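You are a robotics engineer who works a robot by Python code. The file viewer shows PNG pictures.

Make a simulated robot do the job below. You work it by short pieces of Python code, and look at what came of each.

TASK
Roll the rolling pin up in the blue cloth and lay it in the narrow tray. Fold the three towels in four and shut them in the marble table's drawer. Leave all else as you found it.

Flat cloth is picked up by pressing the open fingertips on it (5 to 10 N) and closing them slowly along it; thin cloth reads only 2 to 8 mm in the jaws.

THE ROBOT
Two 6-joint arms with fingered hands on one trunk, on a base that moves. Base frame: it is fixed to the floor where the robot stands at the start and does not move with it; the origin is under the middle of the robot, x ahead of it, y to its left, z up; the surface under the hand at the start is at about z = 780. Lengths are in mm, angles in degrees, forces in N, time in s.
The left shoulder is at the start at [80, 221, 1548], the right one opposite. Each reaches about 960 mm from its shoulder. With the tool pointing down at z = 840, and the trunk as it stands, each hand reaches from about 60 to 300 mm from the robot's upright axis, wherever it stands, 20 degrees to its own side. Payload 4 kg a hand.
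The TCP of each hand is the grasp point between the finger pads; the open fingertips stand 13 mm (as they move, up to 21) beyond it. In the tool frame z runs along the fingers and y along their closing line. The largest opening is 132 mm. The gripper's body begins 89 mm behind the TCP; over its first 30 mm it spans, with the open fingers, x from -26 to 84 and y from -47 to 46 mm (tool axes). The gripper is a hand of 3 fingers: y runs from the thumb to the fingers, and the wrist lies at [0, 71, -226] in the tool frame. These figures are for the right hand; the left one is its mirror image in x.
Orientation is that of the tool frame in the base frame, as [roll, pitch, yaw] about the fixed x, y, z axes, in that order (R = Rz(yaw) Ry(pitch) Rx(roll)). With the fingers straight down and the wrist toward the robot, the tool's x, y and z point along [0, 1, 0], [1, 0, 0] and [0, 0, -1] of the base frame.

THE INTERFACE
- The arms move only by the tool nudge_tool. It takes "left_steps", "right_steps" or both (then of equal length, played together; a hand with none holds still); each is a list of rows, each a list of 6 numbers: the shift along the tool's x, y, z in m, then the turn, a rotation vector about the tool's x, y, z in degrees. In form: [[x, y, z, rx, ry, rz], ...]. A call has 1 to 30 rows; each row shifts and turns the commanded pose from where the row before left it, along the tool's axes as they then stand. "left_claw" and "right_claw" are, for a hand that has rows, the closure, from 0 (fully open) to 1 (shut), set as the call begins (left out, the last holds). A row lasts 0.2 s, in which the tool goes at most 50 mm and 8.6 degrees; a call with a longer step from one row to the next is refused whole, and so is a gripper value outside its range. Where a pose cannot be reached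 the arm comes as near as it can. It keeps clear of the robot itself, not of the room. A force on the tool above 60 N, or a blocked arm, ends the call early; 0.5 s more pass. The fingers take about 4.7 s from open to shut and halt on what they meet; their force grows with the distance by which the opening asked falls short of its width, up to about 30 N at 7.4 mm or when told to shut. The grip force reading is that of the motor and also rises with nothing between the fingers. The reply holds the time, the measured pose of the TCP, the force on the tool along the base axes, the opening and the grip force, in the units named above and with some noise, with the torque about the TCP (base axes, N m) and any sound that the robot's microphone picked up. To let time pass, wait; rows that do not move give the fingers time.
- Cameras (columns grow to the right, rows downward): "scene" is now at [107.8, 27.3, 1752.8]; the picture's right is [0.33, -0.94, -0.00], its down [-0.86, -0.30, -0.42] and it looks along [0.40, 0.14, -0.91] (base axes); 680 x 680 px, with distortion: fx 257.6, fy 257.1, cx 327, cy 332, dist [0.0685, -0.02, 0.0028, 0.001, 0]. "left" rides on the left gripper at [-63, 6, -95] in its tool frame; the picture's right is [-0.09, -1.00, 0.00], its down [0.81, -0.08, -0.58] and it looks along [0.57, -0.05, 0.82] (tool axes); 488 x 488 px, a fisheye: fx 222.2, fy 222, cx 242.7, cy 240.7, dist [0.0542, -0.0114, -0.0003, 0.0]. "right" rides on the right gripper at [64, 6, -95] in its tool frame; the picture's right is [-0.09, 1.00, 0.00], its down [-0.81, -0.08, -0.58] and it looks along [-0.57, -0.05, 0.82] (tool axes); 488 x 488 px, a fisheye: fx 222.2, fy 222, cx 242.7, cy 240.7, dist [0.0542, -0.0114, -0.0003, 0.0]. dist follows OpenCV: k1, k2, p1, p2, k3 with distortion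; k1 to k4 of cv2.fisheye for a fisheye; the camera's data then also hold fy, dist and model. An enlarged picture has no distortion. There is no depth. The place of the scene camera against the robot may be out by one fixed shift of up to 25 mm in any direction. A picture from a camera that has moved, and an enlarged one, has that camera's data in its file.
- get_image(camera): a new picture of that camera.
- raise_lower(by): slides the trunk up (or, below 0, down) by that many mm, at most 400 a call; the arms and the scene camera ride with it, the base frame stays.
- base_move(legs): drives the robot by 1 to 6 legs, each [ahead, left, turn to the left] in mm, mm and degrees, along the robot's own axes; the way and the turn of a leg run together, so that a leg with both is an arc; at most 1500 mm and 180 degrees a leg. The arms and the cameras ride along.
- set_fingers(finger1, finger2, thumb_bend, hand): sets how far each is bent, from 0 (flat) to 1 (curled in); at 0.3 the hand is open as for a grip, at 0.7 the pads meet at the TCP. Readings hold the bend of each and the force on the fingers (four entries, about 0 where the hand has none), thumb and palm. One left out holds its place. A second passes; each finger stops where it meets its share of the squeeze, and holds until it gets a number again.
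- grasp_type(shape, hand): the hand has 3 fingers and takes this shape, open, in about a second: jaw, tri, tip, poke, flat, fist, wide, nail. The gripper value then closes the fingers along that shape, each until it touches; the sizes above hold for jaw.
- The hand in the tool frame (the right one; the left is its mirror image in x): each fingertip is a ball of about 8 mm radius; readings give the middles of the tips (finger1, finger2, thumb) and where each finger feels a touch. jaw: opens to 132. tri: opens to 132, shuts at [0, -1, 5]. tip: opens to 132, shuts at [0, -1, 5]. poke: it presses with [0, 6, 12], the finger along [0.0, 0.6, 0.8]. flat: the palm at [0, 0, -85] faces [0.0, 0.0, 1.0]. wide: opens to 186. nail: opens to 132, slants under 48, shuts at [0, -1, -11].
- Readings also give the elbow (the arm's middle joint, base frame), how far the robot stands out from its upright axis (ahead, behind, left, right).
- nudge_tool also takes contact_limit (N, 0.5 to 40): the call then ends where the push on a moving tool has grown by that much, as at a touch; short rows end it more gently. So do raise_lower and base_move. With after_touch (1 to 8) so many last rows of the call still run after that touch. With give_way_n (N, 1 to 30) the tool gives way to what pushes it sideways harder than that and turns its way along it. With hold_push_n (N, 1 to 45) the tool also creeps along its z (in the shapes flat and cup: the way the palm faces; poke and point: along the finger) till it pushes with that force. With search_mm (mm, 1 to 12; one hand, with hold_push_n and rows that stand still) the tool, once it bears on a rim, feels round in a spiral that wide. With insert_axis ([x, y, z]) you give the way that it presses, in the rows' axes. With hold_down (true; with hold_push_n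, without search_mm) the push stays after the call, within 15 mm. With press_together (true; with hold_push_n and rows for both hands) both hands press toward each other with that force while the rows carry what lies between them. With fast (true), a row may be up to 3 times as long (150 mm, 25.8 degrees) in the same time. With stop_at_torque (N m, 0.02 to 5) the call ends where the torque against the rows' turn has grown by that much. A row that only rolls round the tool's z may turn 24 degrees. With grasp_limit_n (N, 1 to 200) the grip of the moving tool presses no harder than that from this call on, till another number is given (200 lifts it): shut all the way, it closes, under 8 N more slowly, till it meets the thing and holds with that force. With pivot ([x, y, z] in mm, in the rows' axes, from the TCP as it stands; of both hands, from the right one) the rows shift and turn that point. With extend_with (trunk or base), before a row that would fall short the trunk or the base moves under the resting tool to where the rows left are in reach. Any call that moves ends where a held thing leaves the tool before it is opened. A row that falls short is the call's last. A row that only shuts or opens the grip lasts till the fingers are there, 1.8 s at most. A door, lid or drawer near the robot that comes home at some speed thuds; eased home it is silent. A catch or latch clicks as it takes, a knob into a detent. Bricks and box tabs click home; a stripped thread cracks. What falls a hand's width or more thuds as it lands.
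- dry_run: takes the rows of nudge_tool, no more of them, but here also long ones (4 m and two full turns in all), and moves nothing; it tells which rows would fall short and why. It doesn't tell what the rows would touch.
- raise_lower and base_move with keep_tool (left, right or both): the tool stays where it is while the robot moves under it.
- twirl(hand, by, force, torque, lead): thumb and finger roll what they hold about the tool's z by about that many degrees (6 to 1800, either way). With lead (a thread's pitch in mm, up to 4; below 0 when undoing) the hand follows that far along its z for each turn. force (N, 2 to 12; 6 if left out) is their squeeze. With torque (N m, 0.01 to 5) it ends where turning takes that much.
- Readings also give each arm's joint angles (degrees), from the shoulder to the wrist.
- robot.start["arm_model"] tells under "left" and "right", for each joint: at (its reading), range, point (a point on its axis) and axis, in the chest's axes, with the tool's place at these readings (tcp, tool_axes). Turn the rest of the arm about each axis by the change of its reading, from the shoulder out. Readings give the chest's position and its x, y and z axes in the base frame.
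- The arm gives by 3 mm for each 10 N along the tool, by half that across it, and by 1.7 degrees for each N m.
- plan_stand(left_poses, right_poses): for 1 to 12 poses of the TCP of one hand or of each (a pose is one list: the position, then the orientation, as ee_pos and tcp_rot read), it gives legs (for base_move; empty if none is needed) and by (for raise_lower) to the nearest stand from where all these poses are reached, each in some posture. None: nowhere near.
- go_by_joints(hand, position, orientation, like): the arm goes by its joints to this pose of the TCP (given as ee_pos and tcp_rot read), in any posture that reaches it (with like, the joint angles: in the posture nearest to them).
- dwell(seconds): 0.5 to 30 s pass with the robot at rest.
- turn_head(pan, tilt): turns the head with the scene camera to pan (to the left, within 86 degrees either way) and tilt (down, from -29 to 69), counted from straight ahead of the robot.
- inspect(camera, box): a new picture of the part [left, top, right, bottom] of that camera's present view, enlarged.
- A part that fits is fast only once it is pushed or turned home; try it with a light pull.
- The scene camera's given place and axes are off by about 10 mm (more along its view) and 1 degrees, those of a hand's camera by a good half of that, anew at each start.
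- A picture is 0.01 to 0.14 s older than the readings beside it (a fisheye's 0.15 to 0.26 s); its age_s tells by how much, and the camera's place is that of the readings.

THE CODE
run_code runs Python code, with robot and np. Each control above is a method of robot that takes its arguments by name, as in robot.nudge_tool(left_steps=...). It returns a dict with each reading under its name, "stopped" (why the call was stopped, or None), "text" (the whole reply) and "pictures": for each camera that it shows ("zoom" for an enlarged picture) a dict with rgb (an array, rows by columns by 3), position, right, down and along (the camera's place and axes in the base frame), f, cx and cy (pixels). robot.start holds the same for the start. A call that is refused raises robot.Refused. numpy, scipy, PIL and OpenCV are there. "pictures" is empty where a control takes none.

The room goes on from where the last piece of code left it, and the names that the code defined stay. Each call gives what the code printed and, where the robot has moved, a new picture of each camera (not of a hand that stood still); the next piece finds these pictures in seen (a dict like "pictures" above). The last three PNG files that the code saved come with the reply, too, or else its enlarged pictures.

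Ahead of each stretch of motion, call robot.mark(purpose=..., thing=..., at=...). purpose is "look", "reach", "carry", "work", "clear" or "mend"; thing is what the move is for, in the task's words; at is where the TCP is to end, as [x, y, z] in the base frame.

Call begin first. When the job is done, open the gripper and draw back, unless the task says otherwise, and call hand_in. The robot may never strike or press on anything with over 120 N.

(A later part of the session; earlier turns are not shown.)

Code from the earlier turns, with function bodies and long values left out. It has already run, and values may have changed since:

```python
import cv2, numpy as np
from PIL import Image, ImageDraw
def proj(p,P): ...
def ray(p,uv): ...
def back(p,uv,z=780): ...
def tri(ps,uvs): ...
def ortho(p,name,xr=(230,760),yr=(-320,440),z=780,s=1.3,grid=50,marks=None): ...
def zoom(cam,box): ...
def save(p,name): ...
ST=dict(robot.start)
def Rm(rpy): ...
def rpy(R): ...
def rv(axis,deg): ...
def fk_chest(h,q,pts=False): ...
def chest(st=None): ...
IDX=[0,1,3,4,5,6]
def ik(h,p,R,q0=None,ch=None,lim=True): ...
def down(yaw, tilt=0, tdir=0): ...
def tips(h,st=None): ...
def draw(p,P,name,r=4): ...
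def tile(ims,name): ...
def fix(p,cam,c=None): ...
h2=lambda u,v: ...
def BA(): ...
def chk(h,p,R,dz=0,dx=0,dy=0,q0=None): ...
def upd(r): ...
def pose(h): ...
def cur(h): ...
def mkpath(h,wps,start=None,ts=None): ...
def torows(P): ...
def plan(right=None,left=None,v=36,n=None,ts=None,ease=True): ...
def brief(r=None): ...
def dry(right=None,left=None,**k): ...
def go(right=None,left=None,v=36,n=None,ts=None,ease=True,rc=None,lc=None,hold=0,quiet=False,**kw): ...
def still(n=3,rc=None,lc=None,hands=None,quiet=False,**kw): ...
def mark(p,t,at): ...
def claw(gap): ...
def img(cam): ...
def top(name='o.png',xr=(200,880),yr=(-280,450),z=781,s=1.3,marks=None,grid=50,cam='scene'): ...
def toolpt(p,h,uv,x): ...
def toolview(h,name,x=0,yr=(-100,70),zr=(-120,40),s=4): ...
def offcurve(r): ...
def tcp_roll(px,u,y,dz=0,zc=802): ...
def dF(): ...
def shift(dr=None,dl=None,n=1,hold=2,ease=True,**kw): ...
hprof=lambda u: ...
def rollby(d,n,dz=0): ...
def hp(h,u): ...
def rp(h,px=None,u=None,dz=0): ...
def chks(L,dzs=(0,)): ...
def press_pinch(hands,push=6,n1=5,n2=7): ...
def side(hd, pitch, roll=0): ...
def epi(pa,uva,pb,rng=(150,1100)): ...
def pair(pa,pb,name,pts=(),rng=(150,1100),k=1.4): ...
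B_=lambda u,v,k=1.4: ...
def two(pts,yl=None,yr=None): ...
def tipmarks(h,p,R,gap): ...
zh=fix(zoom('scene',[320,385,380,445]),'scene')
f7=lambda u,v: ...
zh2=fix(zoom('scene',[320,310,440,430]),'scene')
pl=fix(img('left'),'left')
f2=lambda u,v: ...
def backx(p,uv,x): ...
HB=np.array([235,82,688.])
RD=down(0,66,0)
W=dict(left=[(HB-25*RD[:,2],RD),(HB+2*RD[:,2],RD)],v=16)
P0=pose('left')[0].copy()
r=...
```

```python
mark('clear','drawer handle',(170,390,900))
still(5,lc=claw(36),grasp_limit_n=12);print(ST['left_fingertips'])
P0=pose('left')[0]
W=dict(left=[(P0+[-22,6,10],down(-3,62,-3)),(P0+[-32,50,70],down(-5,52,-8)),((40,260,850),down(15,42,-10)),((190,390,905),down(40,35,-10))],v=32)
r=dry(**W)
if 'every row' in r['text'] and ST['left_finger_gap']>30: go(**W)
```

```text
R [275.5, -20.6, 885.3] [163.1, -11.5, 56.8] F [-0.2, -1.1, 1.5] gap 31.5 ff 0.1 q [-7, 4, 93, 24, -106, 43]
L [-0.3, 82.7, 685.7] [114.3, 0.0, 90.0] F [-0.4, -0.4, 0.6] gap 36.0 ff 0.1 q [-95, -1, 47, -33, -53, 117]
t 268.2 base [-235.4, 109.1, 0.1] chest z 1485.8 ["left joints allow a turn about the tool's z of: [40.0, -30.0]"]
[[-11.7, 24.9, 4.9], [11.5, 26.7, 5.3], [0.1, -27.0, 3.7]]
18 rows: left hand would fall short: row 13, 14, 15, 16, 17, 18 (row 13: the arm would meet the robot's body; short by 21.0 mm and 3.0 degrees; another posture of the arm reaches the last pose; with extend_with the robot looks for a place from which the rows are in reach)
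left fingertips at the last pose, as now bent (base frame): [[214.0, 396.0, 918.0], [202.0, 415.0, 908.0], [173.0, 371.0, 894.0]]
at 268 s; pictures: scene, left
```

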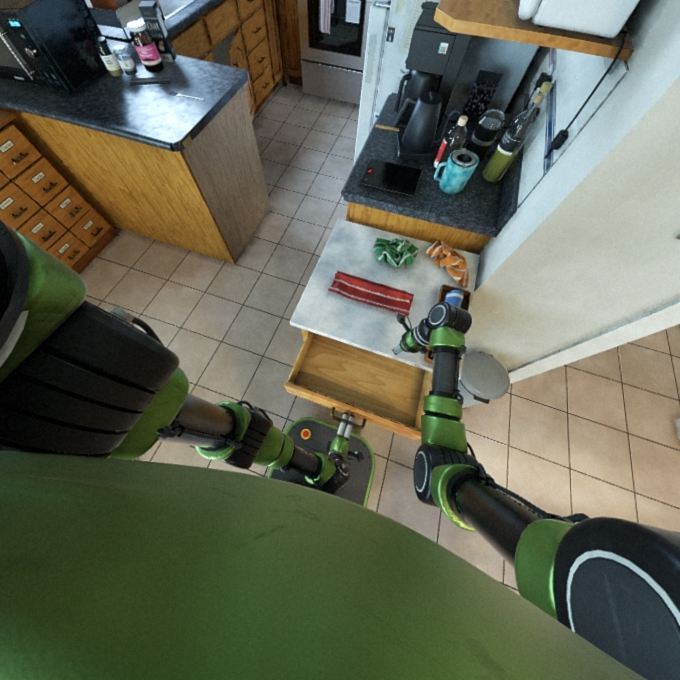

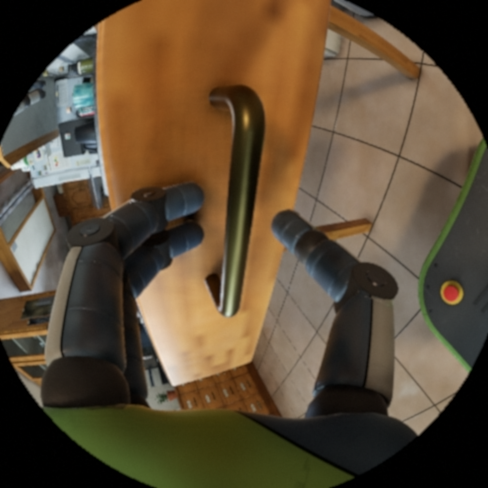

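```python
W=dict(left=[(P0+[-22,3,10],down(-2,62,-2)),(P0+[-28,20,75],down(-3,50,-5)),((70,170,835),down(10,36,-5)),((265,370,905),down(40,30,-10))],v=32)
r=dry(**W)
if 'every row' in r['text']:
    go(**W,quiet=True)
    mark('reach','red towel',(495,-20,885))
    r=upd(robot.base_move(legs=[[218,0,0]]));brief(r)
p=top(xr=(0,650),yr=(-240,420),z=783,s=1.4)
```

```text
19 rows: every row is in reach
left fingertips at the last pose, as now bent (base frame): [[290.0, 377.0, 916.0], [277.0, 395.0, 907.0], [247.0, 351.0, 896.0]]
R [493.9, -21.3, 884.8] [163.2, -11.4, 56.6] F [0.3, -1.3, 1.5] gap 31.5 ff 0.1 q [-7, 4, 93, 24, -106, 43]
L [483.2, 368.1, 906.7] [159.7, 22.8, 125.6] F [-0.2, 0.5, 1.0] gap 36.4 ff 0.1 q [17, -2, 101, 29, -109, 22]
t 275.5 base [-15.4, 105.7, -0.0] chest z 1485.8 []
at 276 s; pictures: scene, right, left, o.png
```

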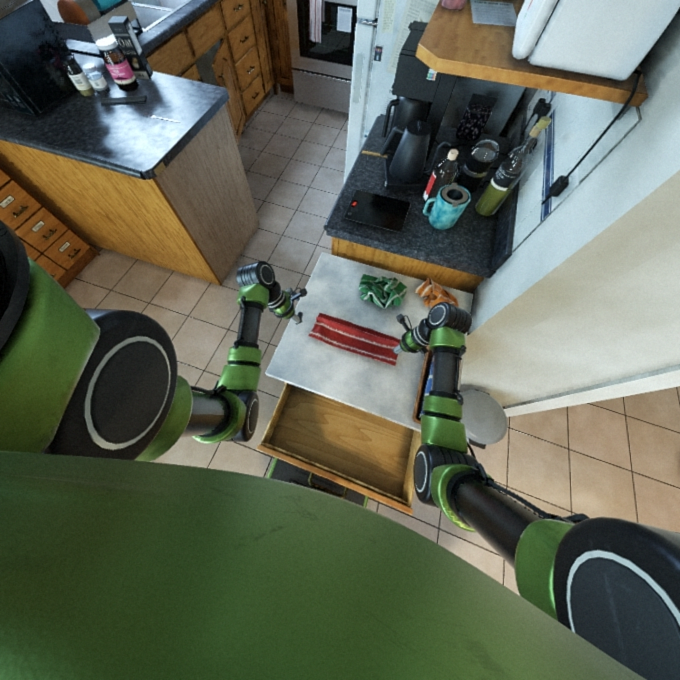

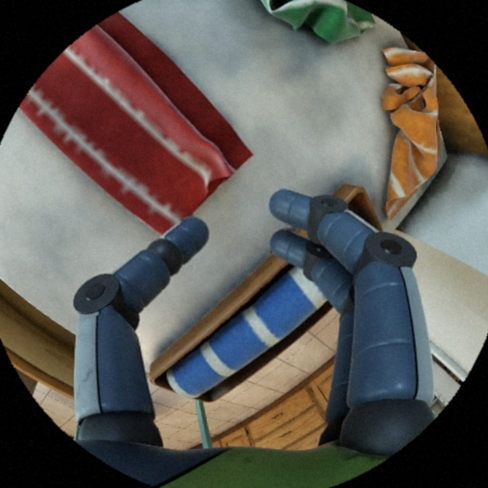

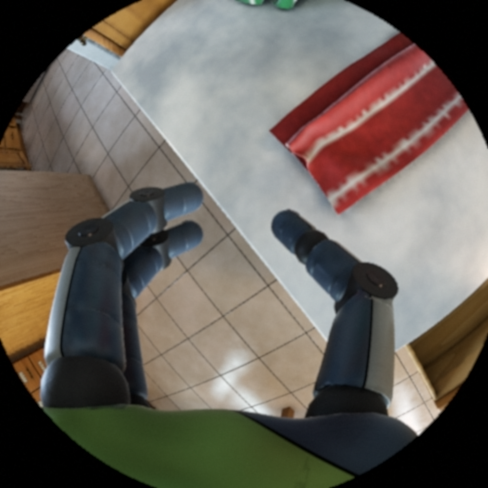

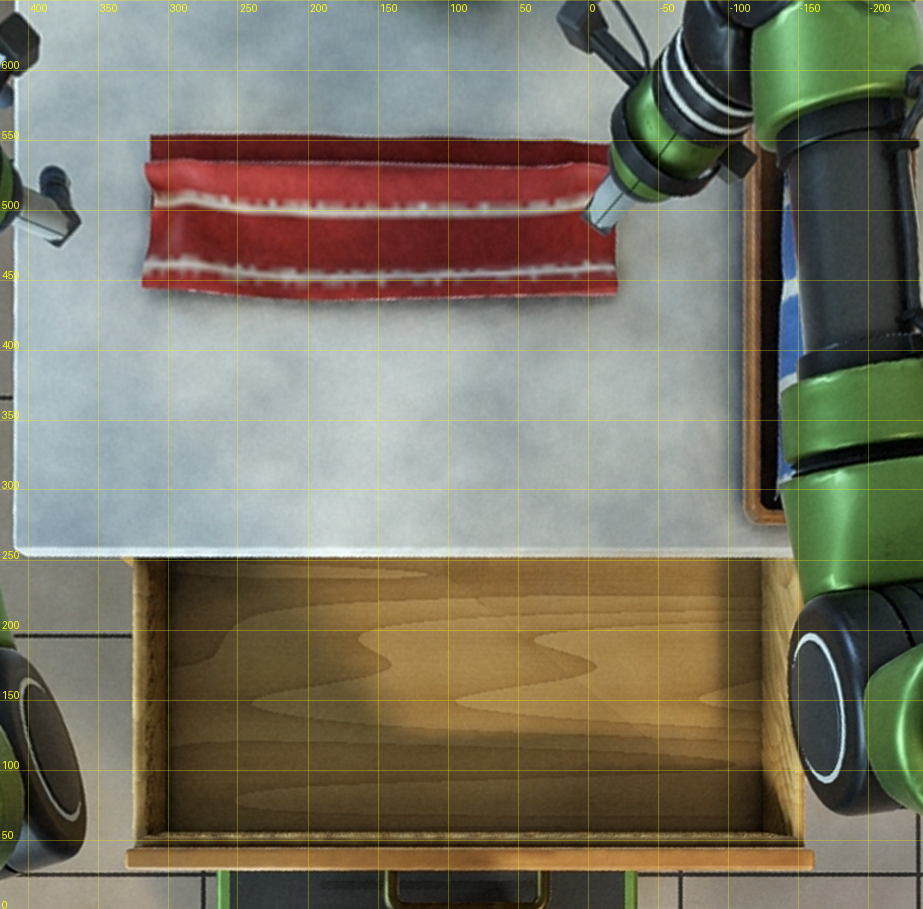

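```python
chks({'mid':('left',(488,147,797),down(90)),'hang':('left',(420,147,985),down(90,12,0)),'d0':('left',(145,40,830),down(90)),'d1':('left',(145,280,675),down(90,25,90)),
'midR':('right',(488,147,797),down(-90)),'d0R':('right',(145,40,830),down(-90)),'d1R':('right',(145,280,675),down(-90,25,90))})
mark('reach','red towel',(488,147,800))
W=dict(left=[((488,230,868),down(75,10,0)),((488,147,825),down(90))],right=[((470,-70,900),down(-40,22,0)),((440,-110,905),down(-45,25,0))],v=32)
r=dry(**W)
if 'every row' in r['text']: go(**W,lc=claw(44))
pl=fix(img('left'),'left')
ortho(pl,'a.png',xr=(400,600),yr=(-40,330),z=785,s=2.5,grid=20,marks=tipmarks('left',(488,147,794),down(90),44))
```

```text
0 mid [-15.  11.  68.  41. -72.  94.] 0
0 hang [-20.  -6. 119.  34. -87. 111.] 0
0 d0 [-69. -22. 107.  18. -48. 152.] 0
0 d1 [-44. -28.  83.  15. -45. 124.] 0
0 midR [-24.  16.  61.  40. -65. 100.] 0
0 d0R [-45. -39. 116.  35. -52. 119.] 0
0 d1R [-71.  -2.  50. 132. -24.  37.] 0
12 rows: every row is in reach
left fingertips at the last pose, as now bent (base frame): [[499.0, 173.0, 821.0], [475.0, 173.0, 821.0], [488.0, 120.0, 821.0]]
right fingertips at the last pose, as now bent (base frame): [[463.0, -118.0, 912.0], [448.0, -135.0, 905.0], [425.0, -92.0, 895.0]]
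R [438.9, -110.2, 905.4] [161.6, -17.3, 48.0] F [1.0, -0.8, 1.1] gap 31.5 ff 0.1 q [8, -8, 108, 27, -108, 37]
L [487.1, 146.2, 825.3] [179.8, 0.3, 180.0] F [-1.0, 0.5, 0.5] gap 43.8 ff 0.1 q [-15, 10, 75, 40, -76, 98]
t 279.0 base [-15.4, 105.7, -0.0] chest z 1485.8 ["left joints allow a turn about the tool's z of: [100.0, -60.0]", "right joints allow a turn about the tool's z of: [120.0, -30.0]"]
at 279 s; pictures: scene, right, left, a.png
```

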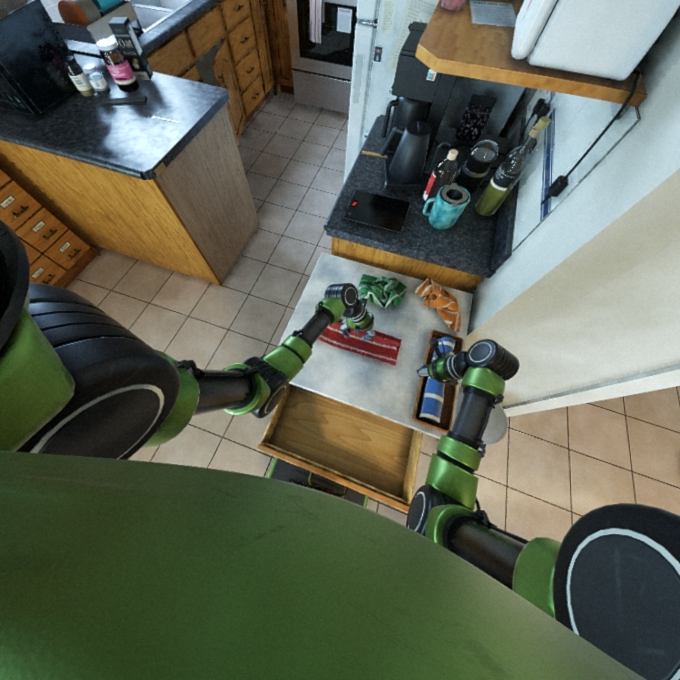

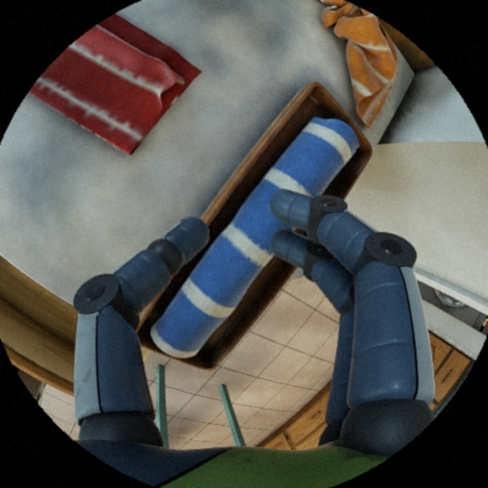

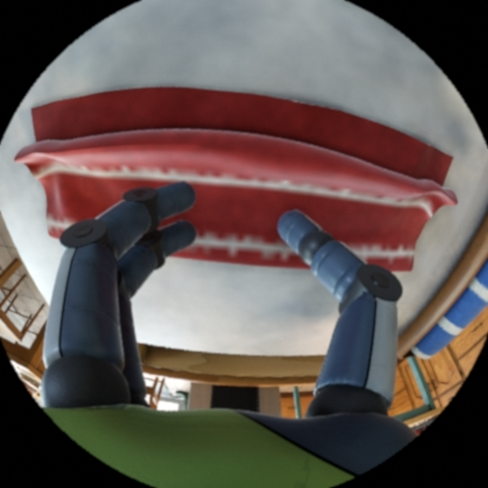

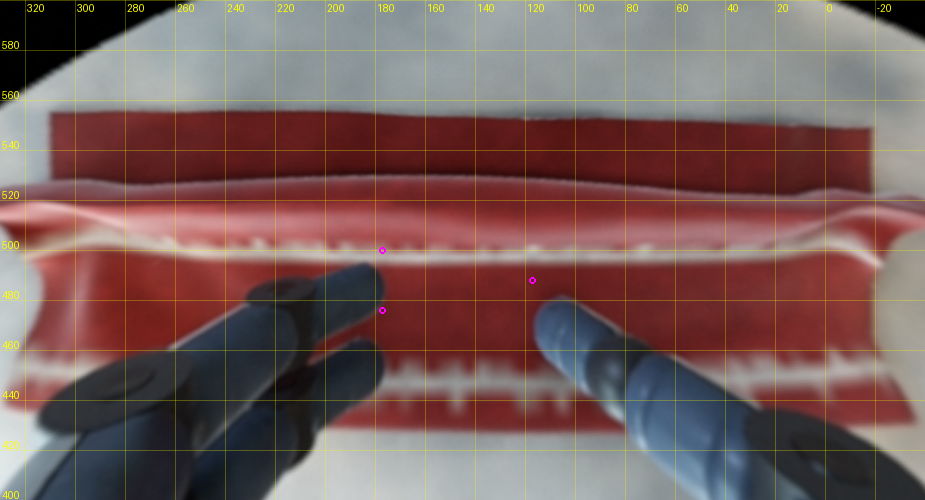

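```python
RL=down(90)
go(left=[((486,146,802),RL)],n=3,quiet=True)
still(5,hands=['left'],hold_push_n=8,quiet=True);print(tips('left'))
still(9,lc=1,hold_push_n=8,grasp_limit_n=12);print(ST['left_fingertips'])
save(zoom('left',[130,100,350,320]),'a.png')
mark('work','red towel',(486,146,860))
go(left=[((486,146,850),RL)],v=14)
save(zoom('scene',[300,290,410,400]),'b.png')
```

```text
[[499.8 176.7 791.8]
 [475.2 177.1 791.2]
 [486.6 115.  791.6]]
R [438.7, -110.0, 905.6] [161.5, -17.3, 48.1] F [0.6, -0.9, 1.4] gap 31.5 ff 0.1 q [8, -8, 108, 27, -108, 37]
L [487.8, 147.0, 796.2] [-180.0, -0.1, 180.0] F [0.5, 1.6, 8.2] gap 0.0 ff 11.5 q [-15, 11, 68, 41, -72, 94]
t 286.2 base [-15.4, 105.7, -0.0] chest z 1485.9 ["left joints allow a turn about the tool's z of: [280.0, -60.0]"]
[[-12.5, 4.1, 4.1], [11.9, 2.0, 5.1], [-0.3, -10.8, 3.7]]
R [438.9, -110.1, 905.5] [161.6, -17.3, 48.0] F [0.7, -0.8, 1.3] gap 31.5 ff 0.0 q [8, -8, 108, 27, -108, 37]
L [484.9, 146.1, 846.7] [-180.0, -0.3, 179.9] F [-0.3, 0.2, -0.1] gap 0.0 ff 11.9 q [-15, 9, 80, 39, -79, 100]
t 287.9 base [-15.4, 105.7, -0.0] chest z 1485.8 ["left joints allow a turn about the tool's z of: [70.0, -60.0]"]
at 288 s; pictures: scene, left, a.png, b.png
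```

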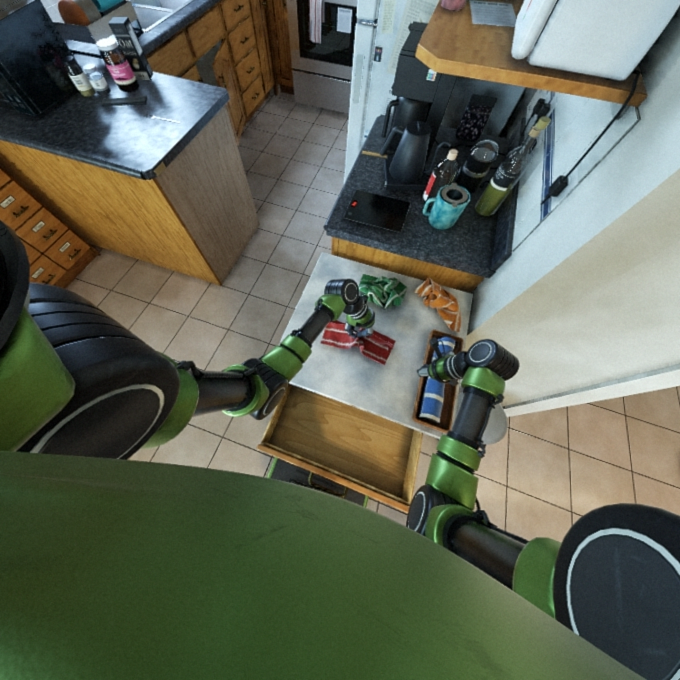

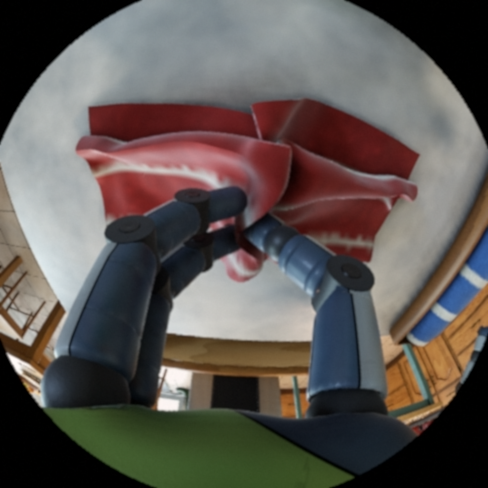

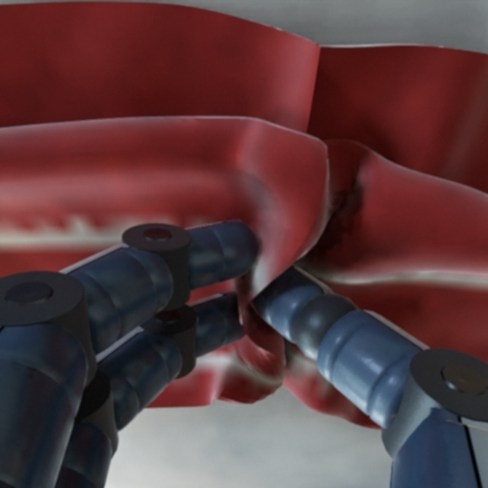

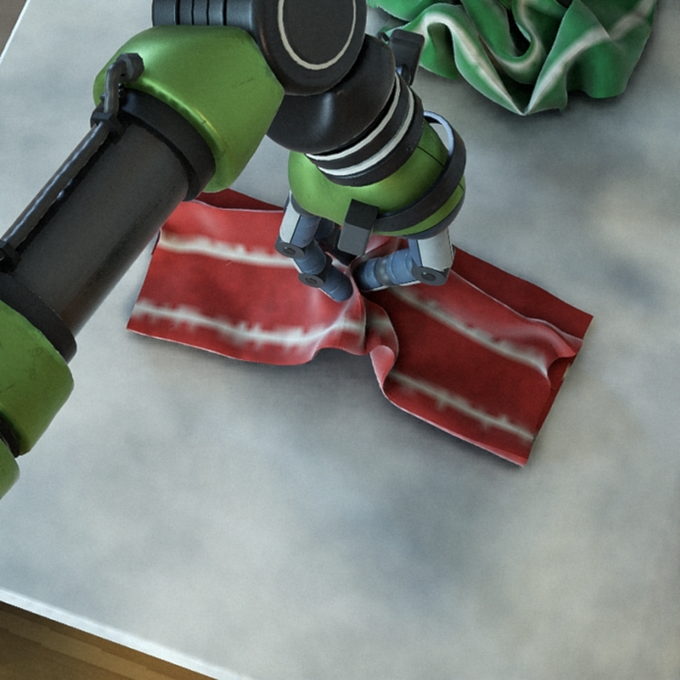

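```python
pl=fix(img('left'),'left')
ortho(pl,'a.png',xr=(400,600),yr=(-40,330),z=783,s=2.5,grid=20)
Image.fromarray(zoom('left',[170,80,370,280])['rgb']).resize((900,900),Image.LANCZOS).save('b.png')
save(zoom('right',[20,0,200,180]),'c.png')
```

```text
at 288 s; pictures: a.png, b.png, c.png
```

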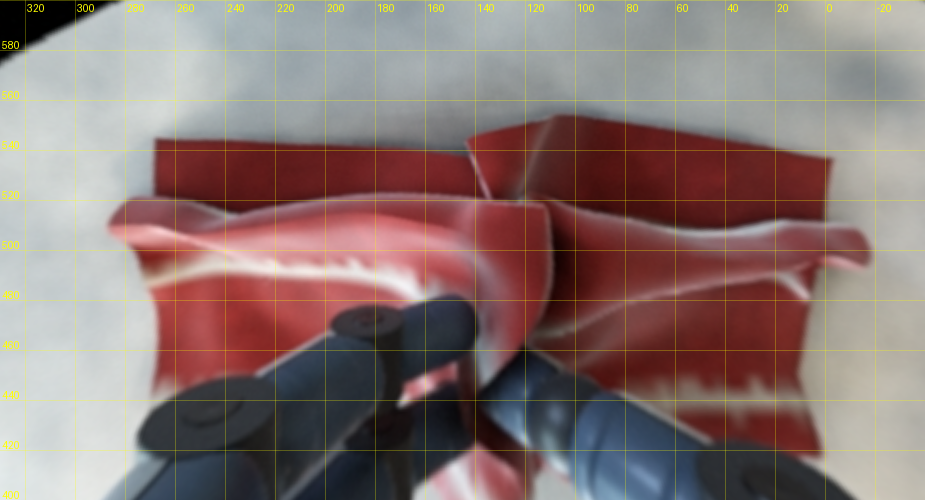

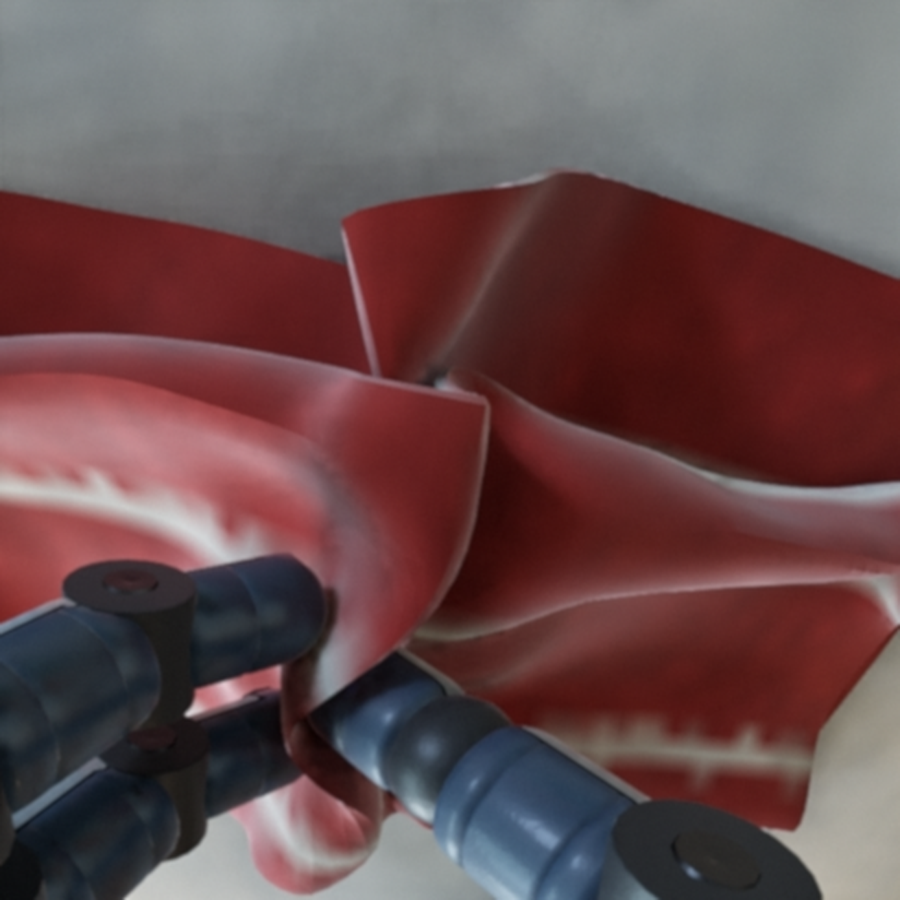

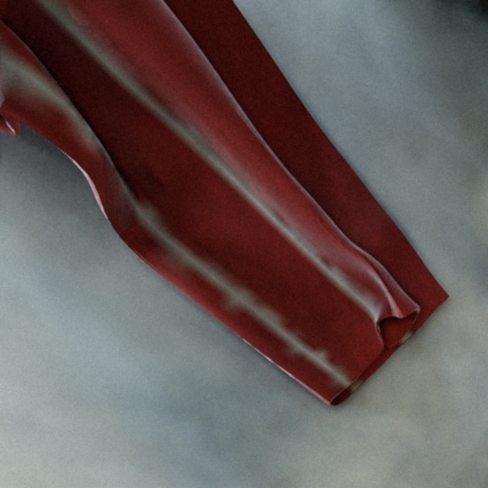

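```python
p=top(xr=(400,600),yr=(-40,330),z=783,s=2.5,grid=20)
pr=fix(img('right'),'right');ortho(pr,'a.png',xr=(400,600),yr=(-40,330),z=783,s=2.5,grid=20)
```

```text
at 288 s; pictures: o.png, a.png
```

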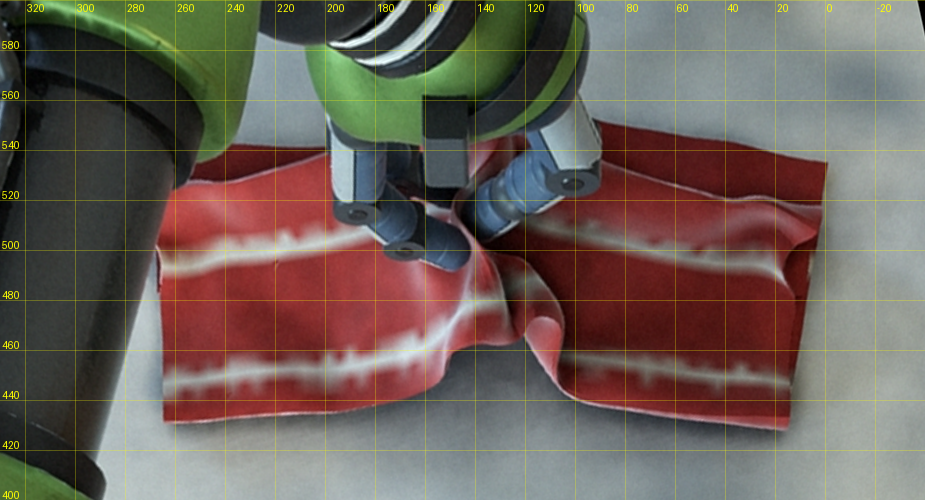

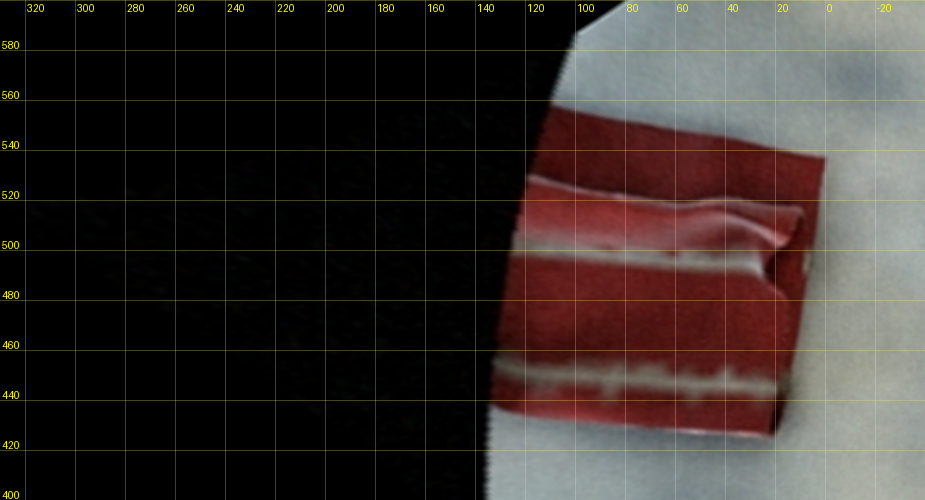

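```python
mark('mend','red towel',(486,146,797))
go(left=[((487,143,803),RL)],v=14,quiet=True)
still(3,hands=['left'],hold_push_n=4,quiet=True);print(tips('left'))
still(10,lc=claw(60),hold_push_n=4)
go(left=[((487,150,825),RL),((490,215,860),RL)],v=24,lc=claw(50))
p=top(xr=(400,600),yr=(-40,330),z=783,s=2.5,grid=20)
pl=fix(img('left'),'left');ortho(pl,'a.png',xr=(400,600),yr=(-40,330),z=783,s=2.5,grid=20)
```

```text
[[498.8 145.8 798.7]
 [474.6 145.1 797. ]
 [485.8 131.9 799.2]]
R [438.8, -110.1, 905.5] [161.6, -17.3, 48.0] F [0.9, -0.9, 1.2] gap 31.5 ff 0.1 q [8, -8, 108, 27, -108, 37]
L [486.7, 143.1, 796.6] [-179.9, 0.3, 180.0] F [-0.9, 0.2, 4.0] gap 59.8 ff 0.0 q [-15, 11, 68, 41, -72, 94]
t 294.0 base [-15.4, 105.7, -0.0] chest z 1485.9 ["left joints allow a turn about the tool's z of: [290.0, -60.0]"]
left off by [ -3.  -63.1 -34.8]
STOPPED stopped in row 3 (left hand): the held thing left the tool; the commanded pose is now the measured one
R [438.7, -110.0, 905.5] [161.6, -17.3, 48.0] F [0.6, -0.8, 0.9] gap 31.5 ff 0.1 q [8, -8, 108, 27, -108, 37]
L [487.0, 151.9, 825.2] [-179.9, 0.3, -179.6] F [-0.2, -0.2, -0.1] gap 49.0 ff 0.1 q [-14, 9, 75, 40, -76, 97]
t 295.0 base [-15.4, 105.7, -0.0] chest z 1485.8 ["left joints allow a turn about the tool's z of: [100.0, -60.0]", 'stopped in row 3 (left hand): the held thing left the tool; the commanded pose is now the measured one']
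at 295 s; pictures: scene, left, o.png, a.png
```

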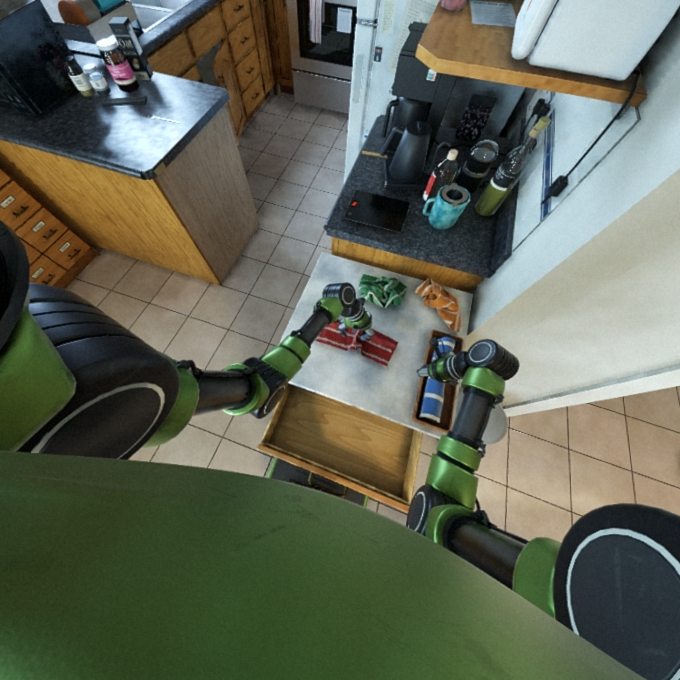

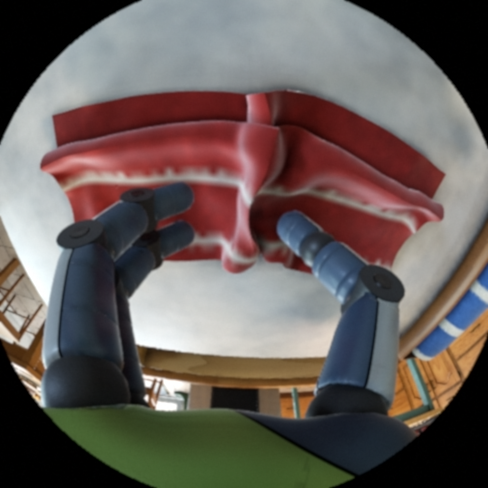

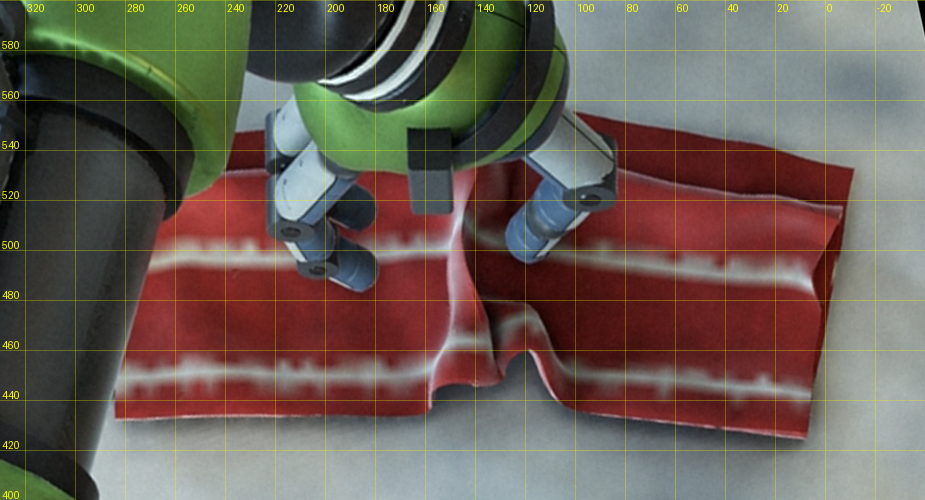

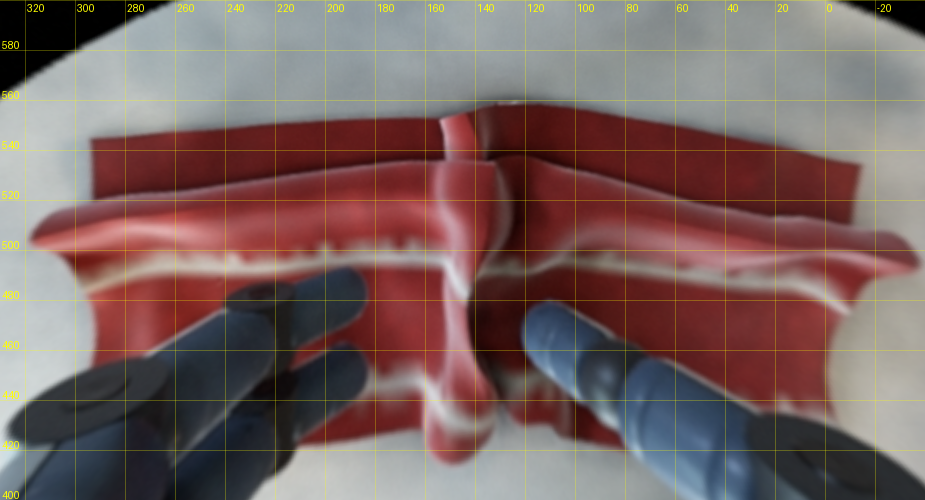

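```python
def seq(h,L,dz=0,dx=0,dy=0,q=None):
    q=q if q is not None else ST[h+'_joint angles']
    for n,(p,R) in L.items():
        q,e=chk(h,p,R,dz,dx,dy,q0=q);print(' ',dz,n,q[IDX].round(),round(e),'elbow',fk_chest(h,q,True)[2][3].round())
H=lambda hd,t:down(hd,t,hd)
for dz in(0,-70):
  for hd in(-60,-90):
    print(hd)
    seq('left',{'drag':((430,384,797),down(70)),'pre':((410,480,800),H(hd*.7,55)),'G':((430,424,783),H(hd,75)),'up':((420,360,950),H(hd,70)),'hang':((380,300,1110),H(hd,70)),'over':((150,300,975),H(-90,50)),'sw':((150,85,790),H(-90,30)),'fin':((150,240,678),H(-90,25))},dz)
```

```text
-60
  0 drag [  17.    7.   74.   32. -105.   54.] 0 elbow [ 154.  244. -367.]
  0 pre [ 46.  -2.  77.  15. -75. -92.] 0 elbow [  94.  238. -375.]
  0 G [  45.   12.   45.   36.  -71. -121.] 0 elbow [ 157.  301. -359.]
  0 up [ 36.  -8. 102.  30. -96. -94.] 0 elbow [  65.  211. -376.]
  0 hang [  31.  -14.  134.   34. -115.  -75.] 5 elbow [  28.  191. -372.]
  0 over [  49.  -40.  136.    7. -104. -137.] 0 elbow [ -63.   62. -313.]
  0 sw [-65. -24. 102.  -4. -87. -24.] 0 elbow [  28.  326. -358.]
  0 fin [-33. -30.  84. -14. -64. -50.] 0 elbow [ -51.  302. -345.]
-90
  0 drag [  17.    7.   74.   32. -105.   54.] 0 elbow [ 154.  244. -367.]
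  0 pre [  45.    7.   67.   15.  -79. -111.] 0 elbow [ 134.  277. -367.]
  0 G [  39.   33.   12.   28.  -69. -143.] 20 elbow [ 262.  369. -291.]
  0 up [  32.   46.    2.   29.  -80. -140.] 112 elbow [ 328.  375. -232.]
  0 hang [  25.   54.    2.   30.  -97. -135.] 232 elbow [ 373.  357. -187.]
  0 over [  54.   28.    2.   14.  -74. -159.] 304 elbow [ 199.  388. -313.]
  0 sw [-60.  29.   2.  -2. -55. -32.] 198 elbow [ 185.   31. -307.]
  0 fin [-25.  11.   2. -24. -26. -44.] 133 elbow [ 176.  174. -360.]
-60
  -70 drag [  17.    5.   88.   34. -115.   61.] 0 elbow [ 142.  240. -370.]
  -70 pre [ 46.  -5.  92.  15. -87. -89.] 0 elbow [  81.  225. -376.]
  -70 G [  45.    4.   69.   34.  -85. -112.] 0 elbow [ 122.  265. -371.]
  -70 up [  36.   -7.  113.   31. -106.  -88.] 0 elbow [  68.  213. -376.]
  -70 hang [  29.  -15.  142.   37. -115.  -68.] 43 elbow [  26.  192. -372.]
  -70 over [  49.  -39.  147.    7. -115. -136.] 5 elbow [ -60.   65. -315.]
  -70 sw [-65. -26. 115.  -4. -98. -25.] 0 elbow [  22.  339. -353.]
  -70 fin [-33. -36. 101. -13. -74. -53.] 0 elbow [ -83.  322. -326.]
-90
  -70 drag [  17.    5.   88.   34. -115.   61.] 0 elbow [ 142.  240. -370.]
  -70 pre [  45.    3.   83.   14.  -91. -108.] 0 elbow [ 119.  262. -372.]
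  -70 G [  39.   22.   44.   27.  -90. -135.] 0 elbow [ 213.  330. -333.]
  -70 up [  32.    6.   97.   29. -115. -112.] 12 elbow [ 141.  260. -368.]
  -70 hang [  25.   -6.  127.   40. -115.  -91.] 100 elbow [  76.  220. -376.]
  -70 over [  49.  -39.  147.    7. -115. -136.] 5 elbow [ -60.   65. -315.]
  -70 sw [-65. -26. 115.  -4. -98. -25.] 0 elbow [  22.  339. -353.]
  -70 fin [-33. -36. 101. -13. -74. -53.] 0 elbow [ -83.  322. -326.]
at 295 s; pictures: none, as the robot has not moved
```

```python
print(brief())
p=img('scene'); save(p,'s.png')
top(xr=(200,900),yr=(-300,450))
```

```text
STOPPED stopped in row 3 (left hand): the held thing left the tool; the commanded pose is now the measured one
R [438.7, -110.0, 905.5] [161.6, -17.3, 48.0] F [0.6, -0.8, 0.9] gap 31.5 ff 0.1 q [8, -8, 108, 27, -108, 37]
L [487.0, 151.9, 825.2] [-179.9, 0.3, -179.6] F [-0.2, -0.2, -0.1] gap 49.0 ff 0.1 q [-14, 9, 75, 40, -76, 97]
t 295.0 base [-15.4, 105.7, -0.0] chest z 1485.8 ["left joints allow a turn about the tool's z of: [100.0, -60.0]", 'stopped in row 3 (left hand): the held thing left the tool; the commanded pose is now the measured one']
None
at 295 s; pictures: s.png, o.png
```

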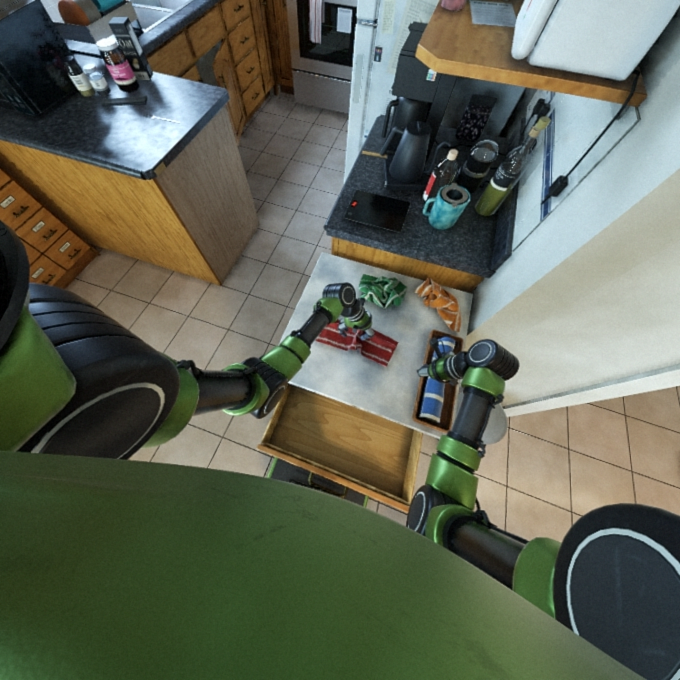

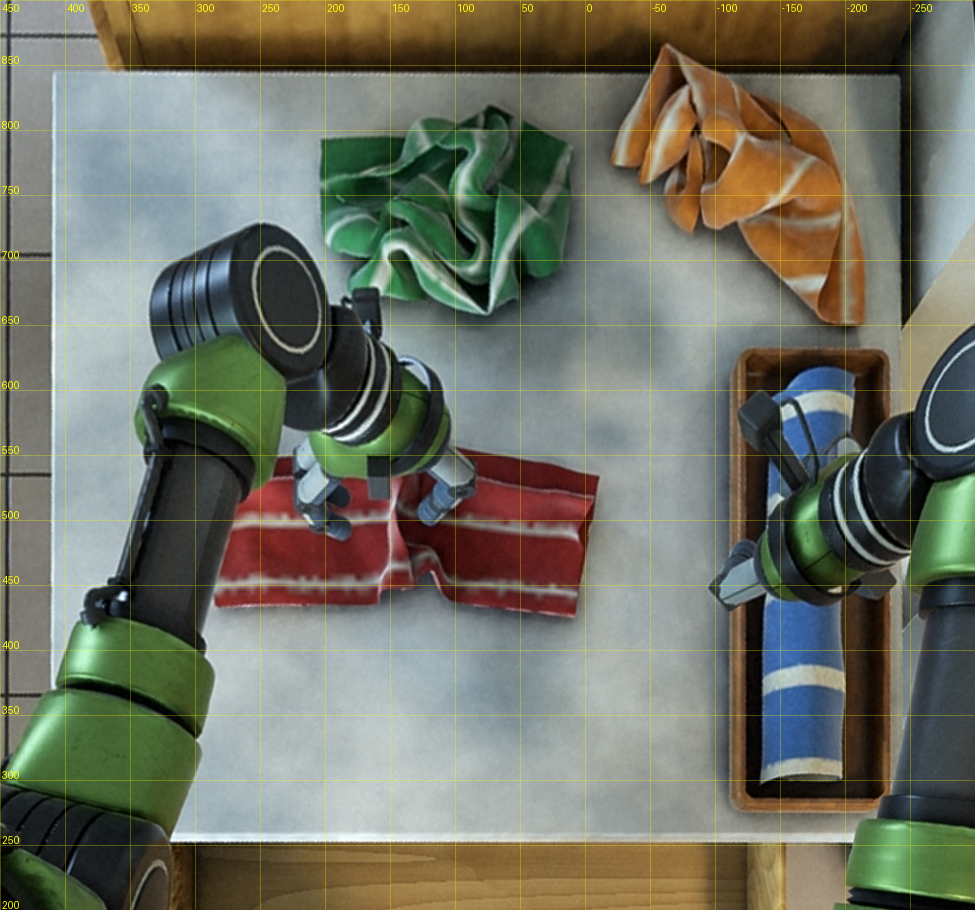

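```python
pl=fix(img('left'),'left');pr=fix(img('right'),'right')
z=zoom('scene',[300,290,420,410]);save(z,'z.png')
tile([Image.fromarray(pl['rgb']).resize((900,900),Image.LANCZOS),Image.fromarray(pr['rgb']).resize((900,900),Image.LANCZOS)],'h.png')
```

```text
at 295 s; pictures: z.png, h.png
```

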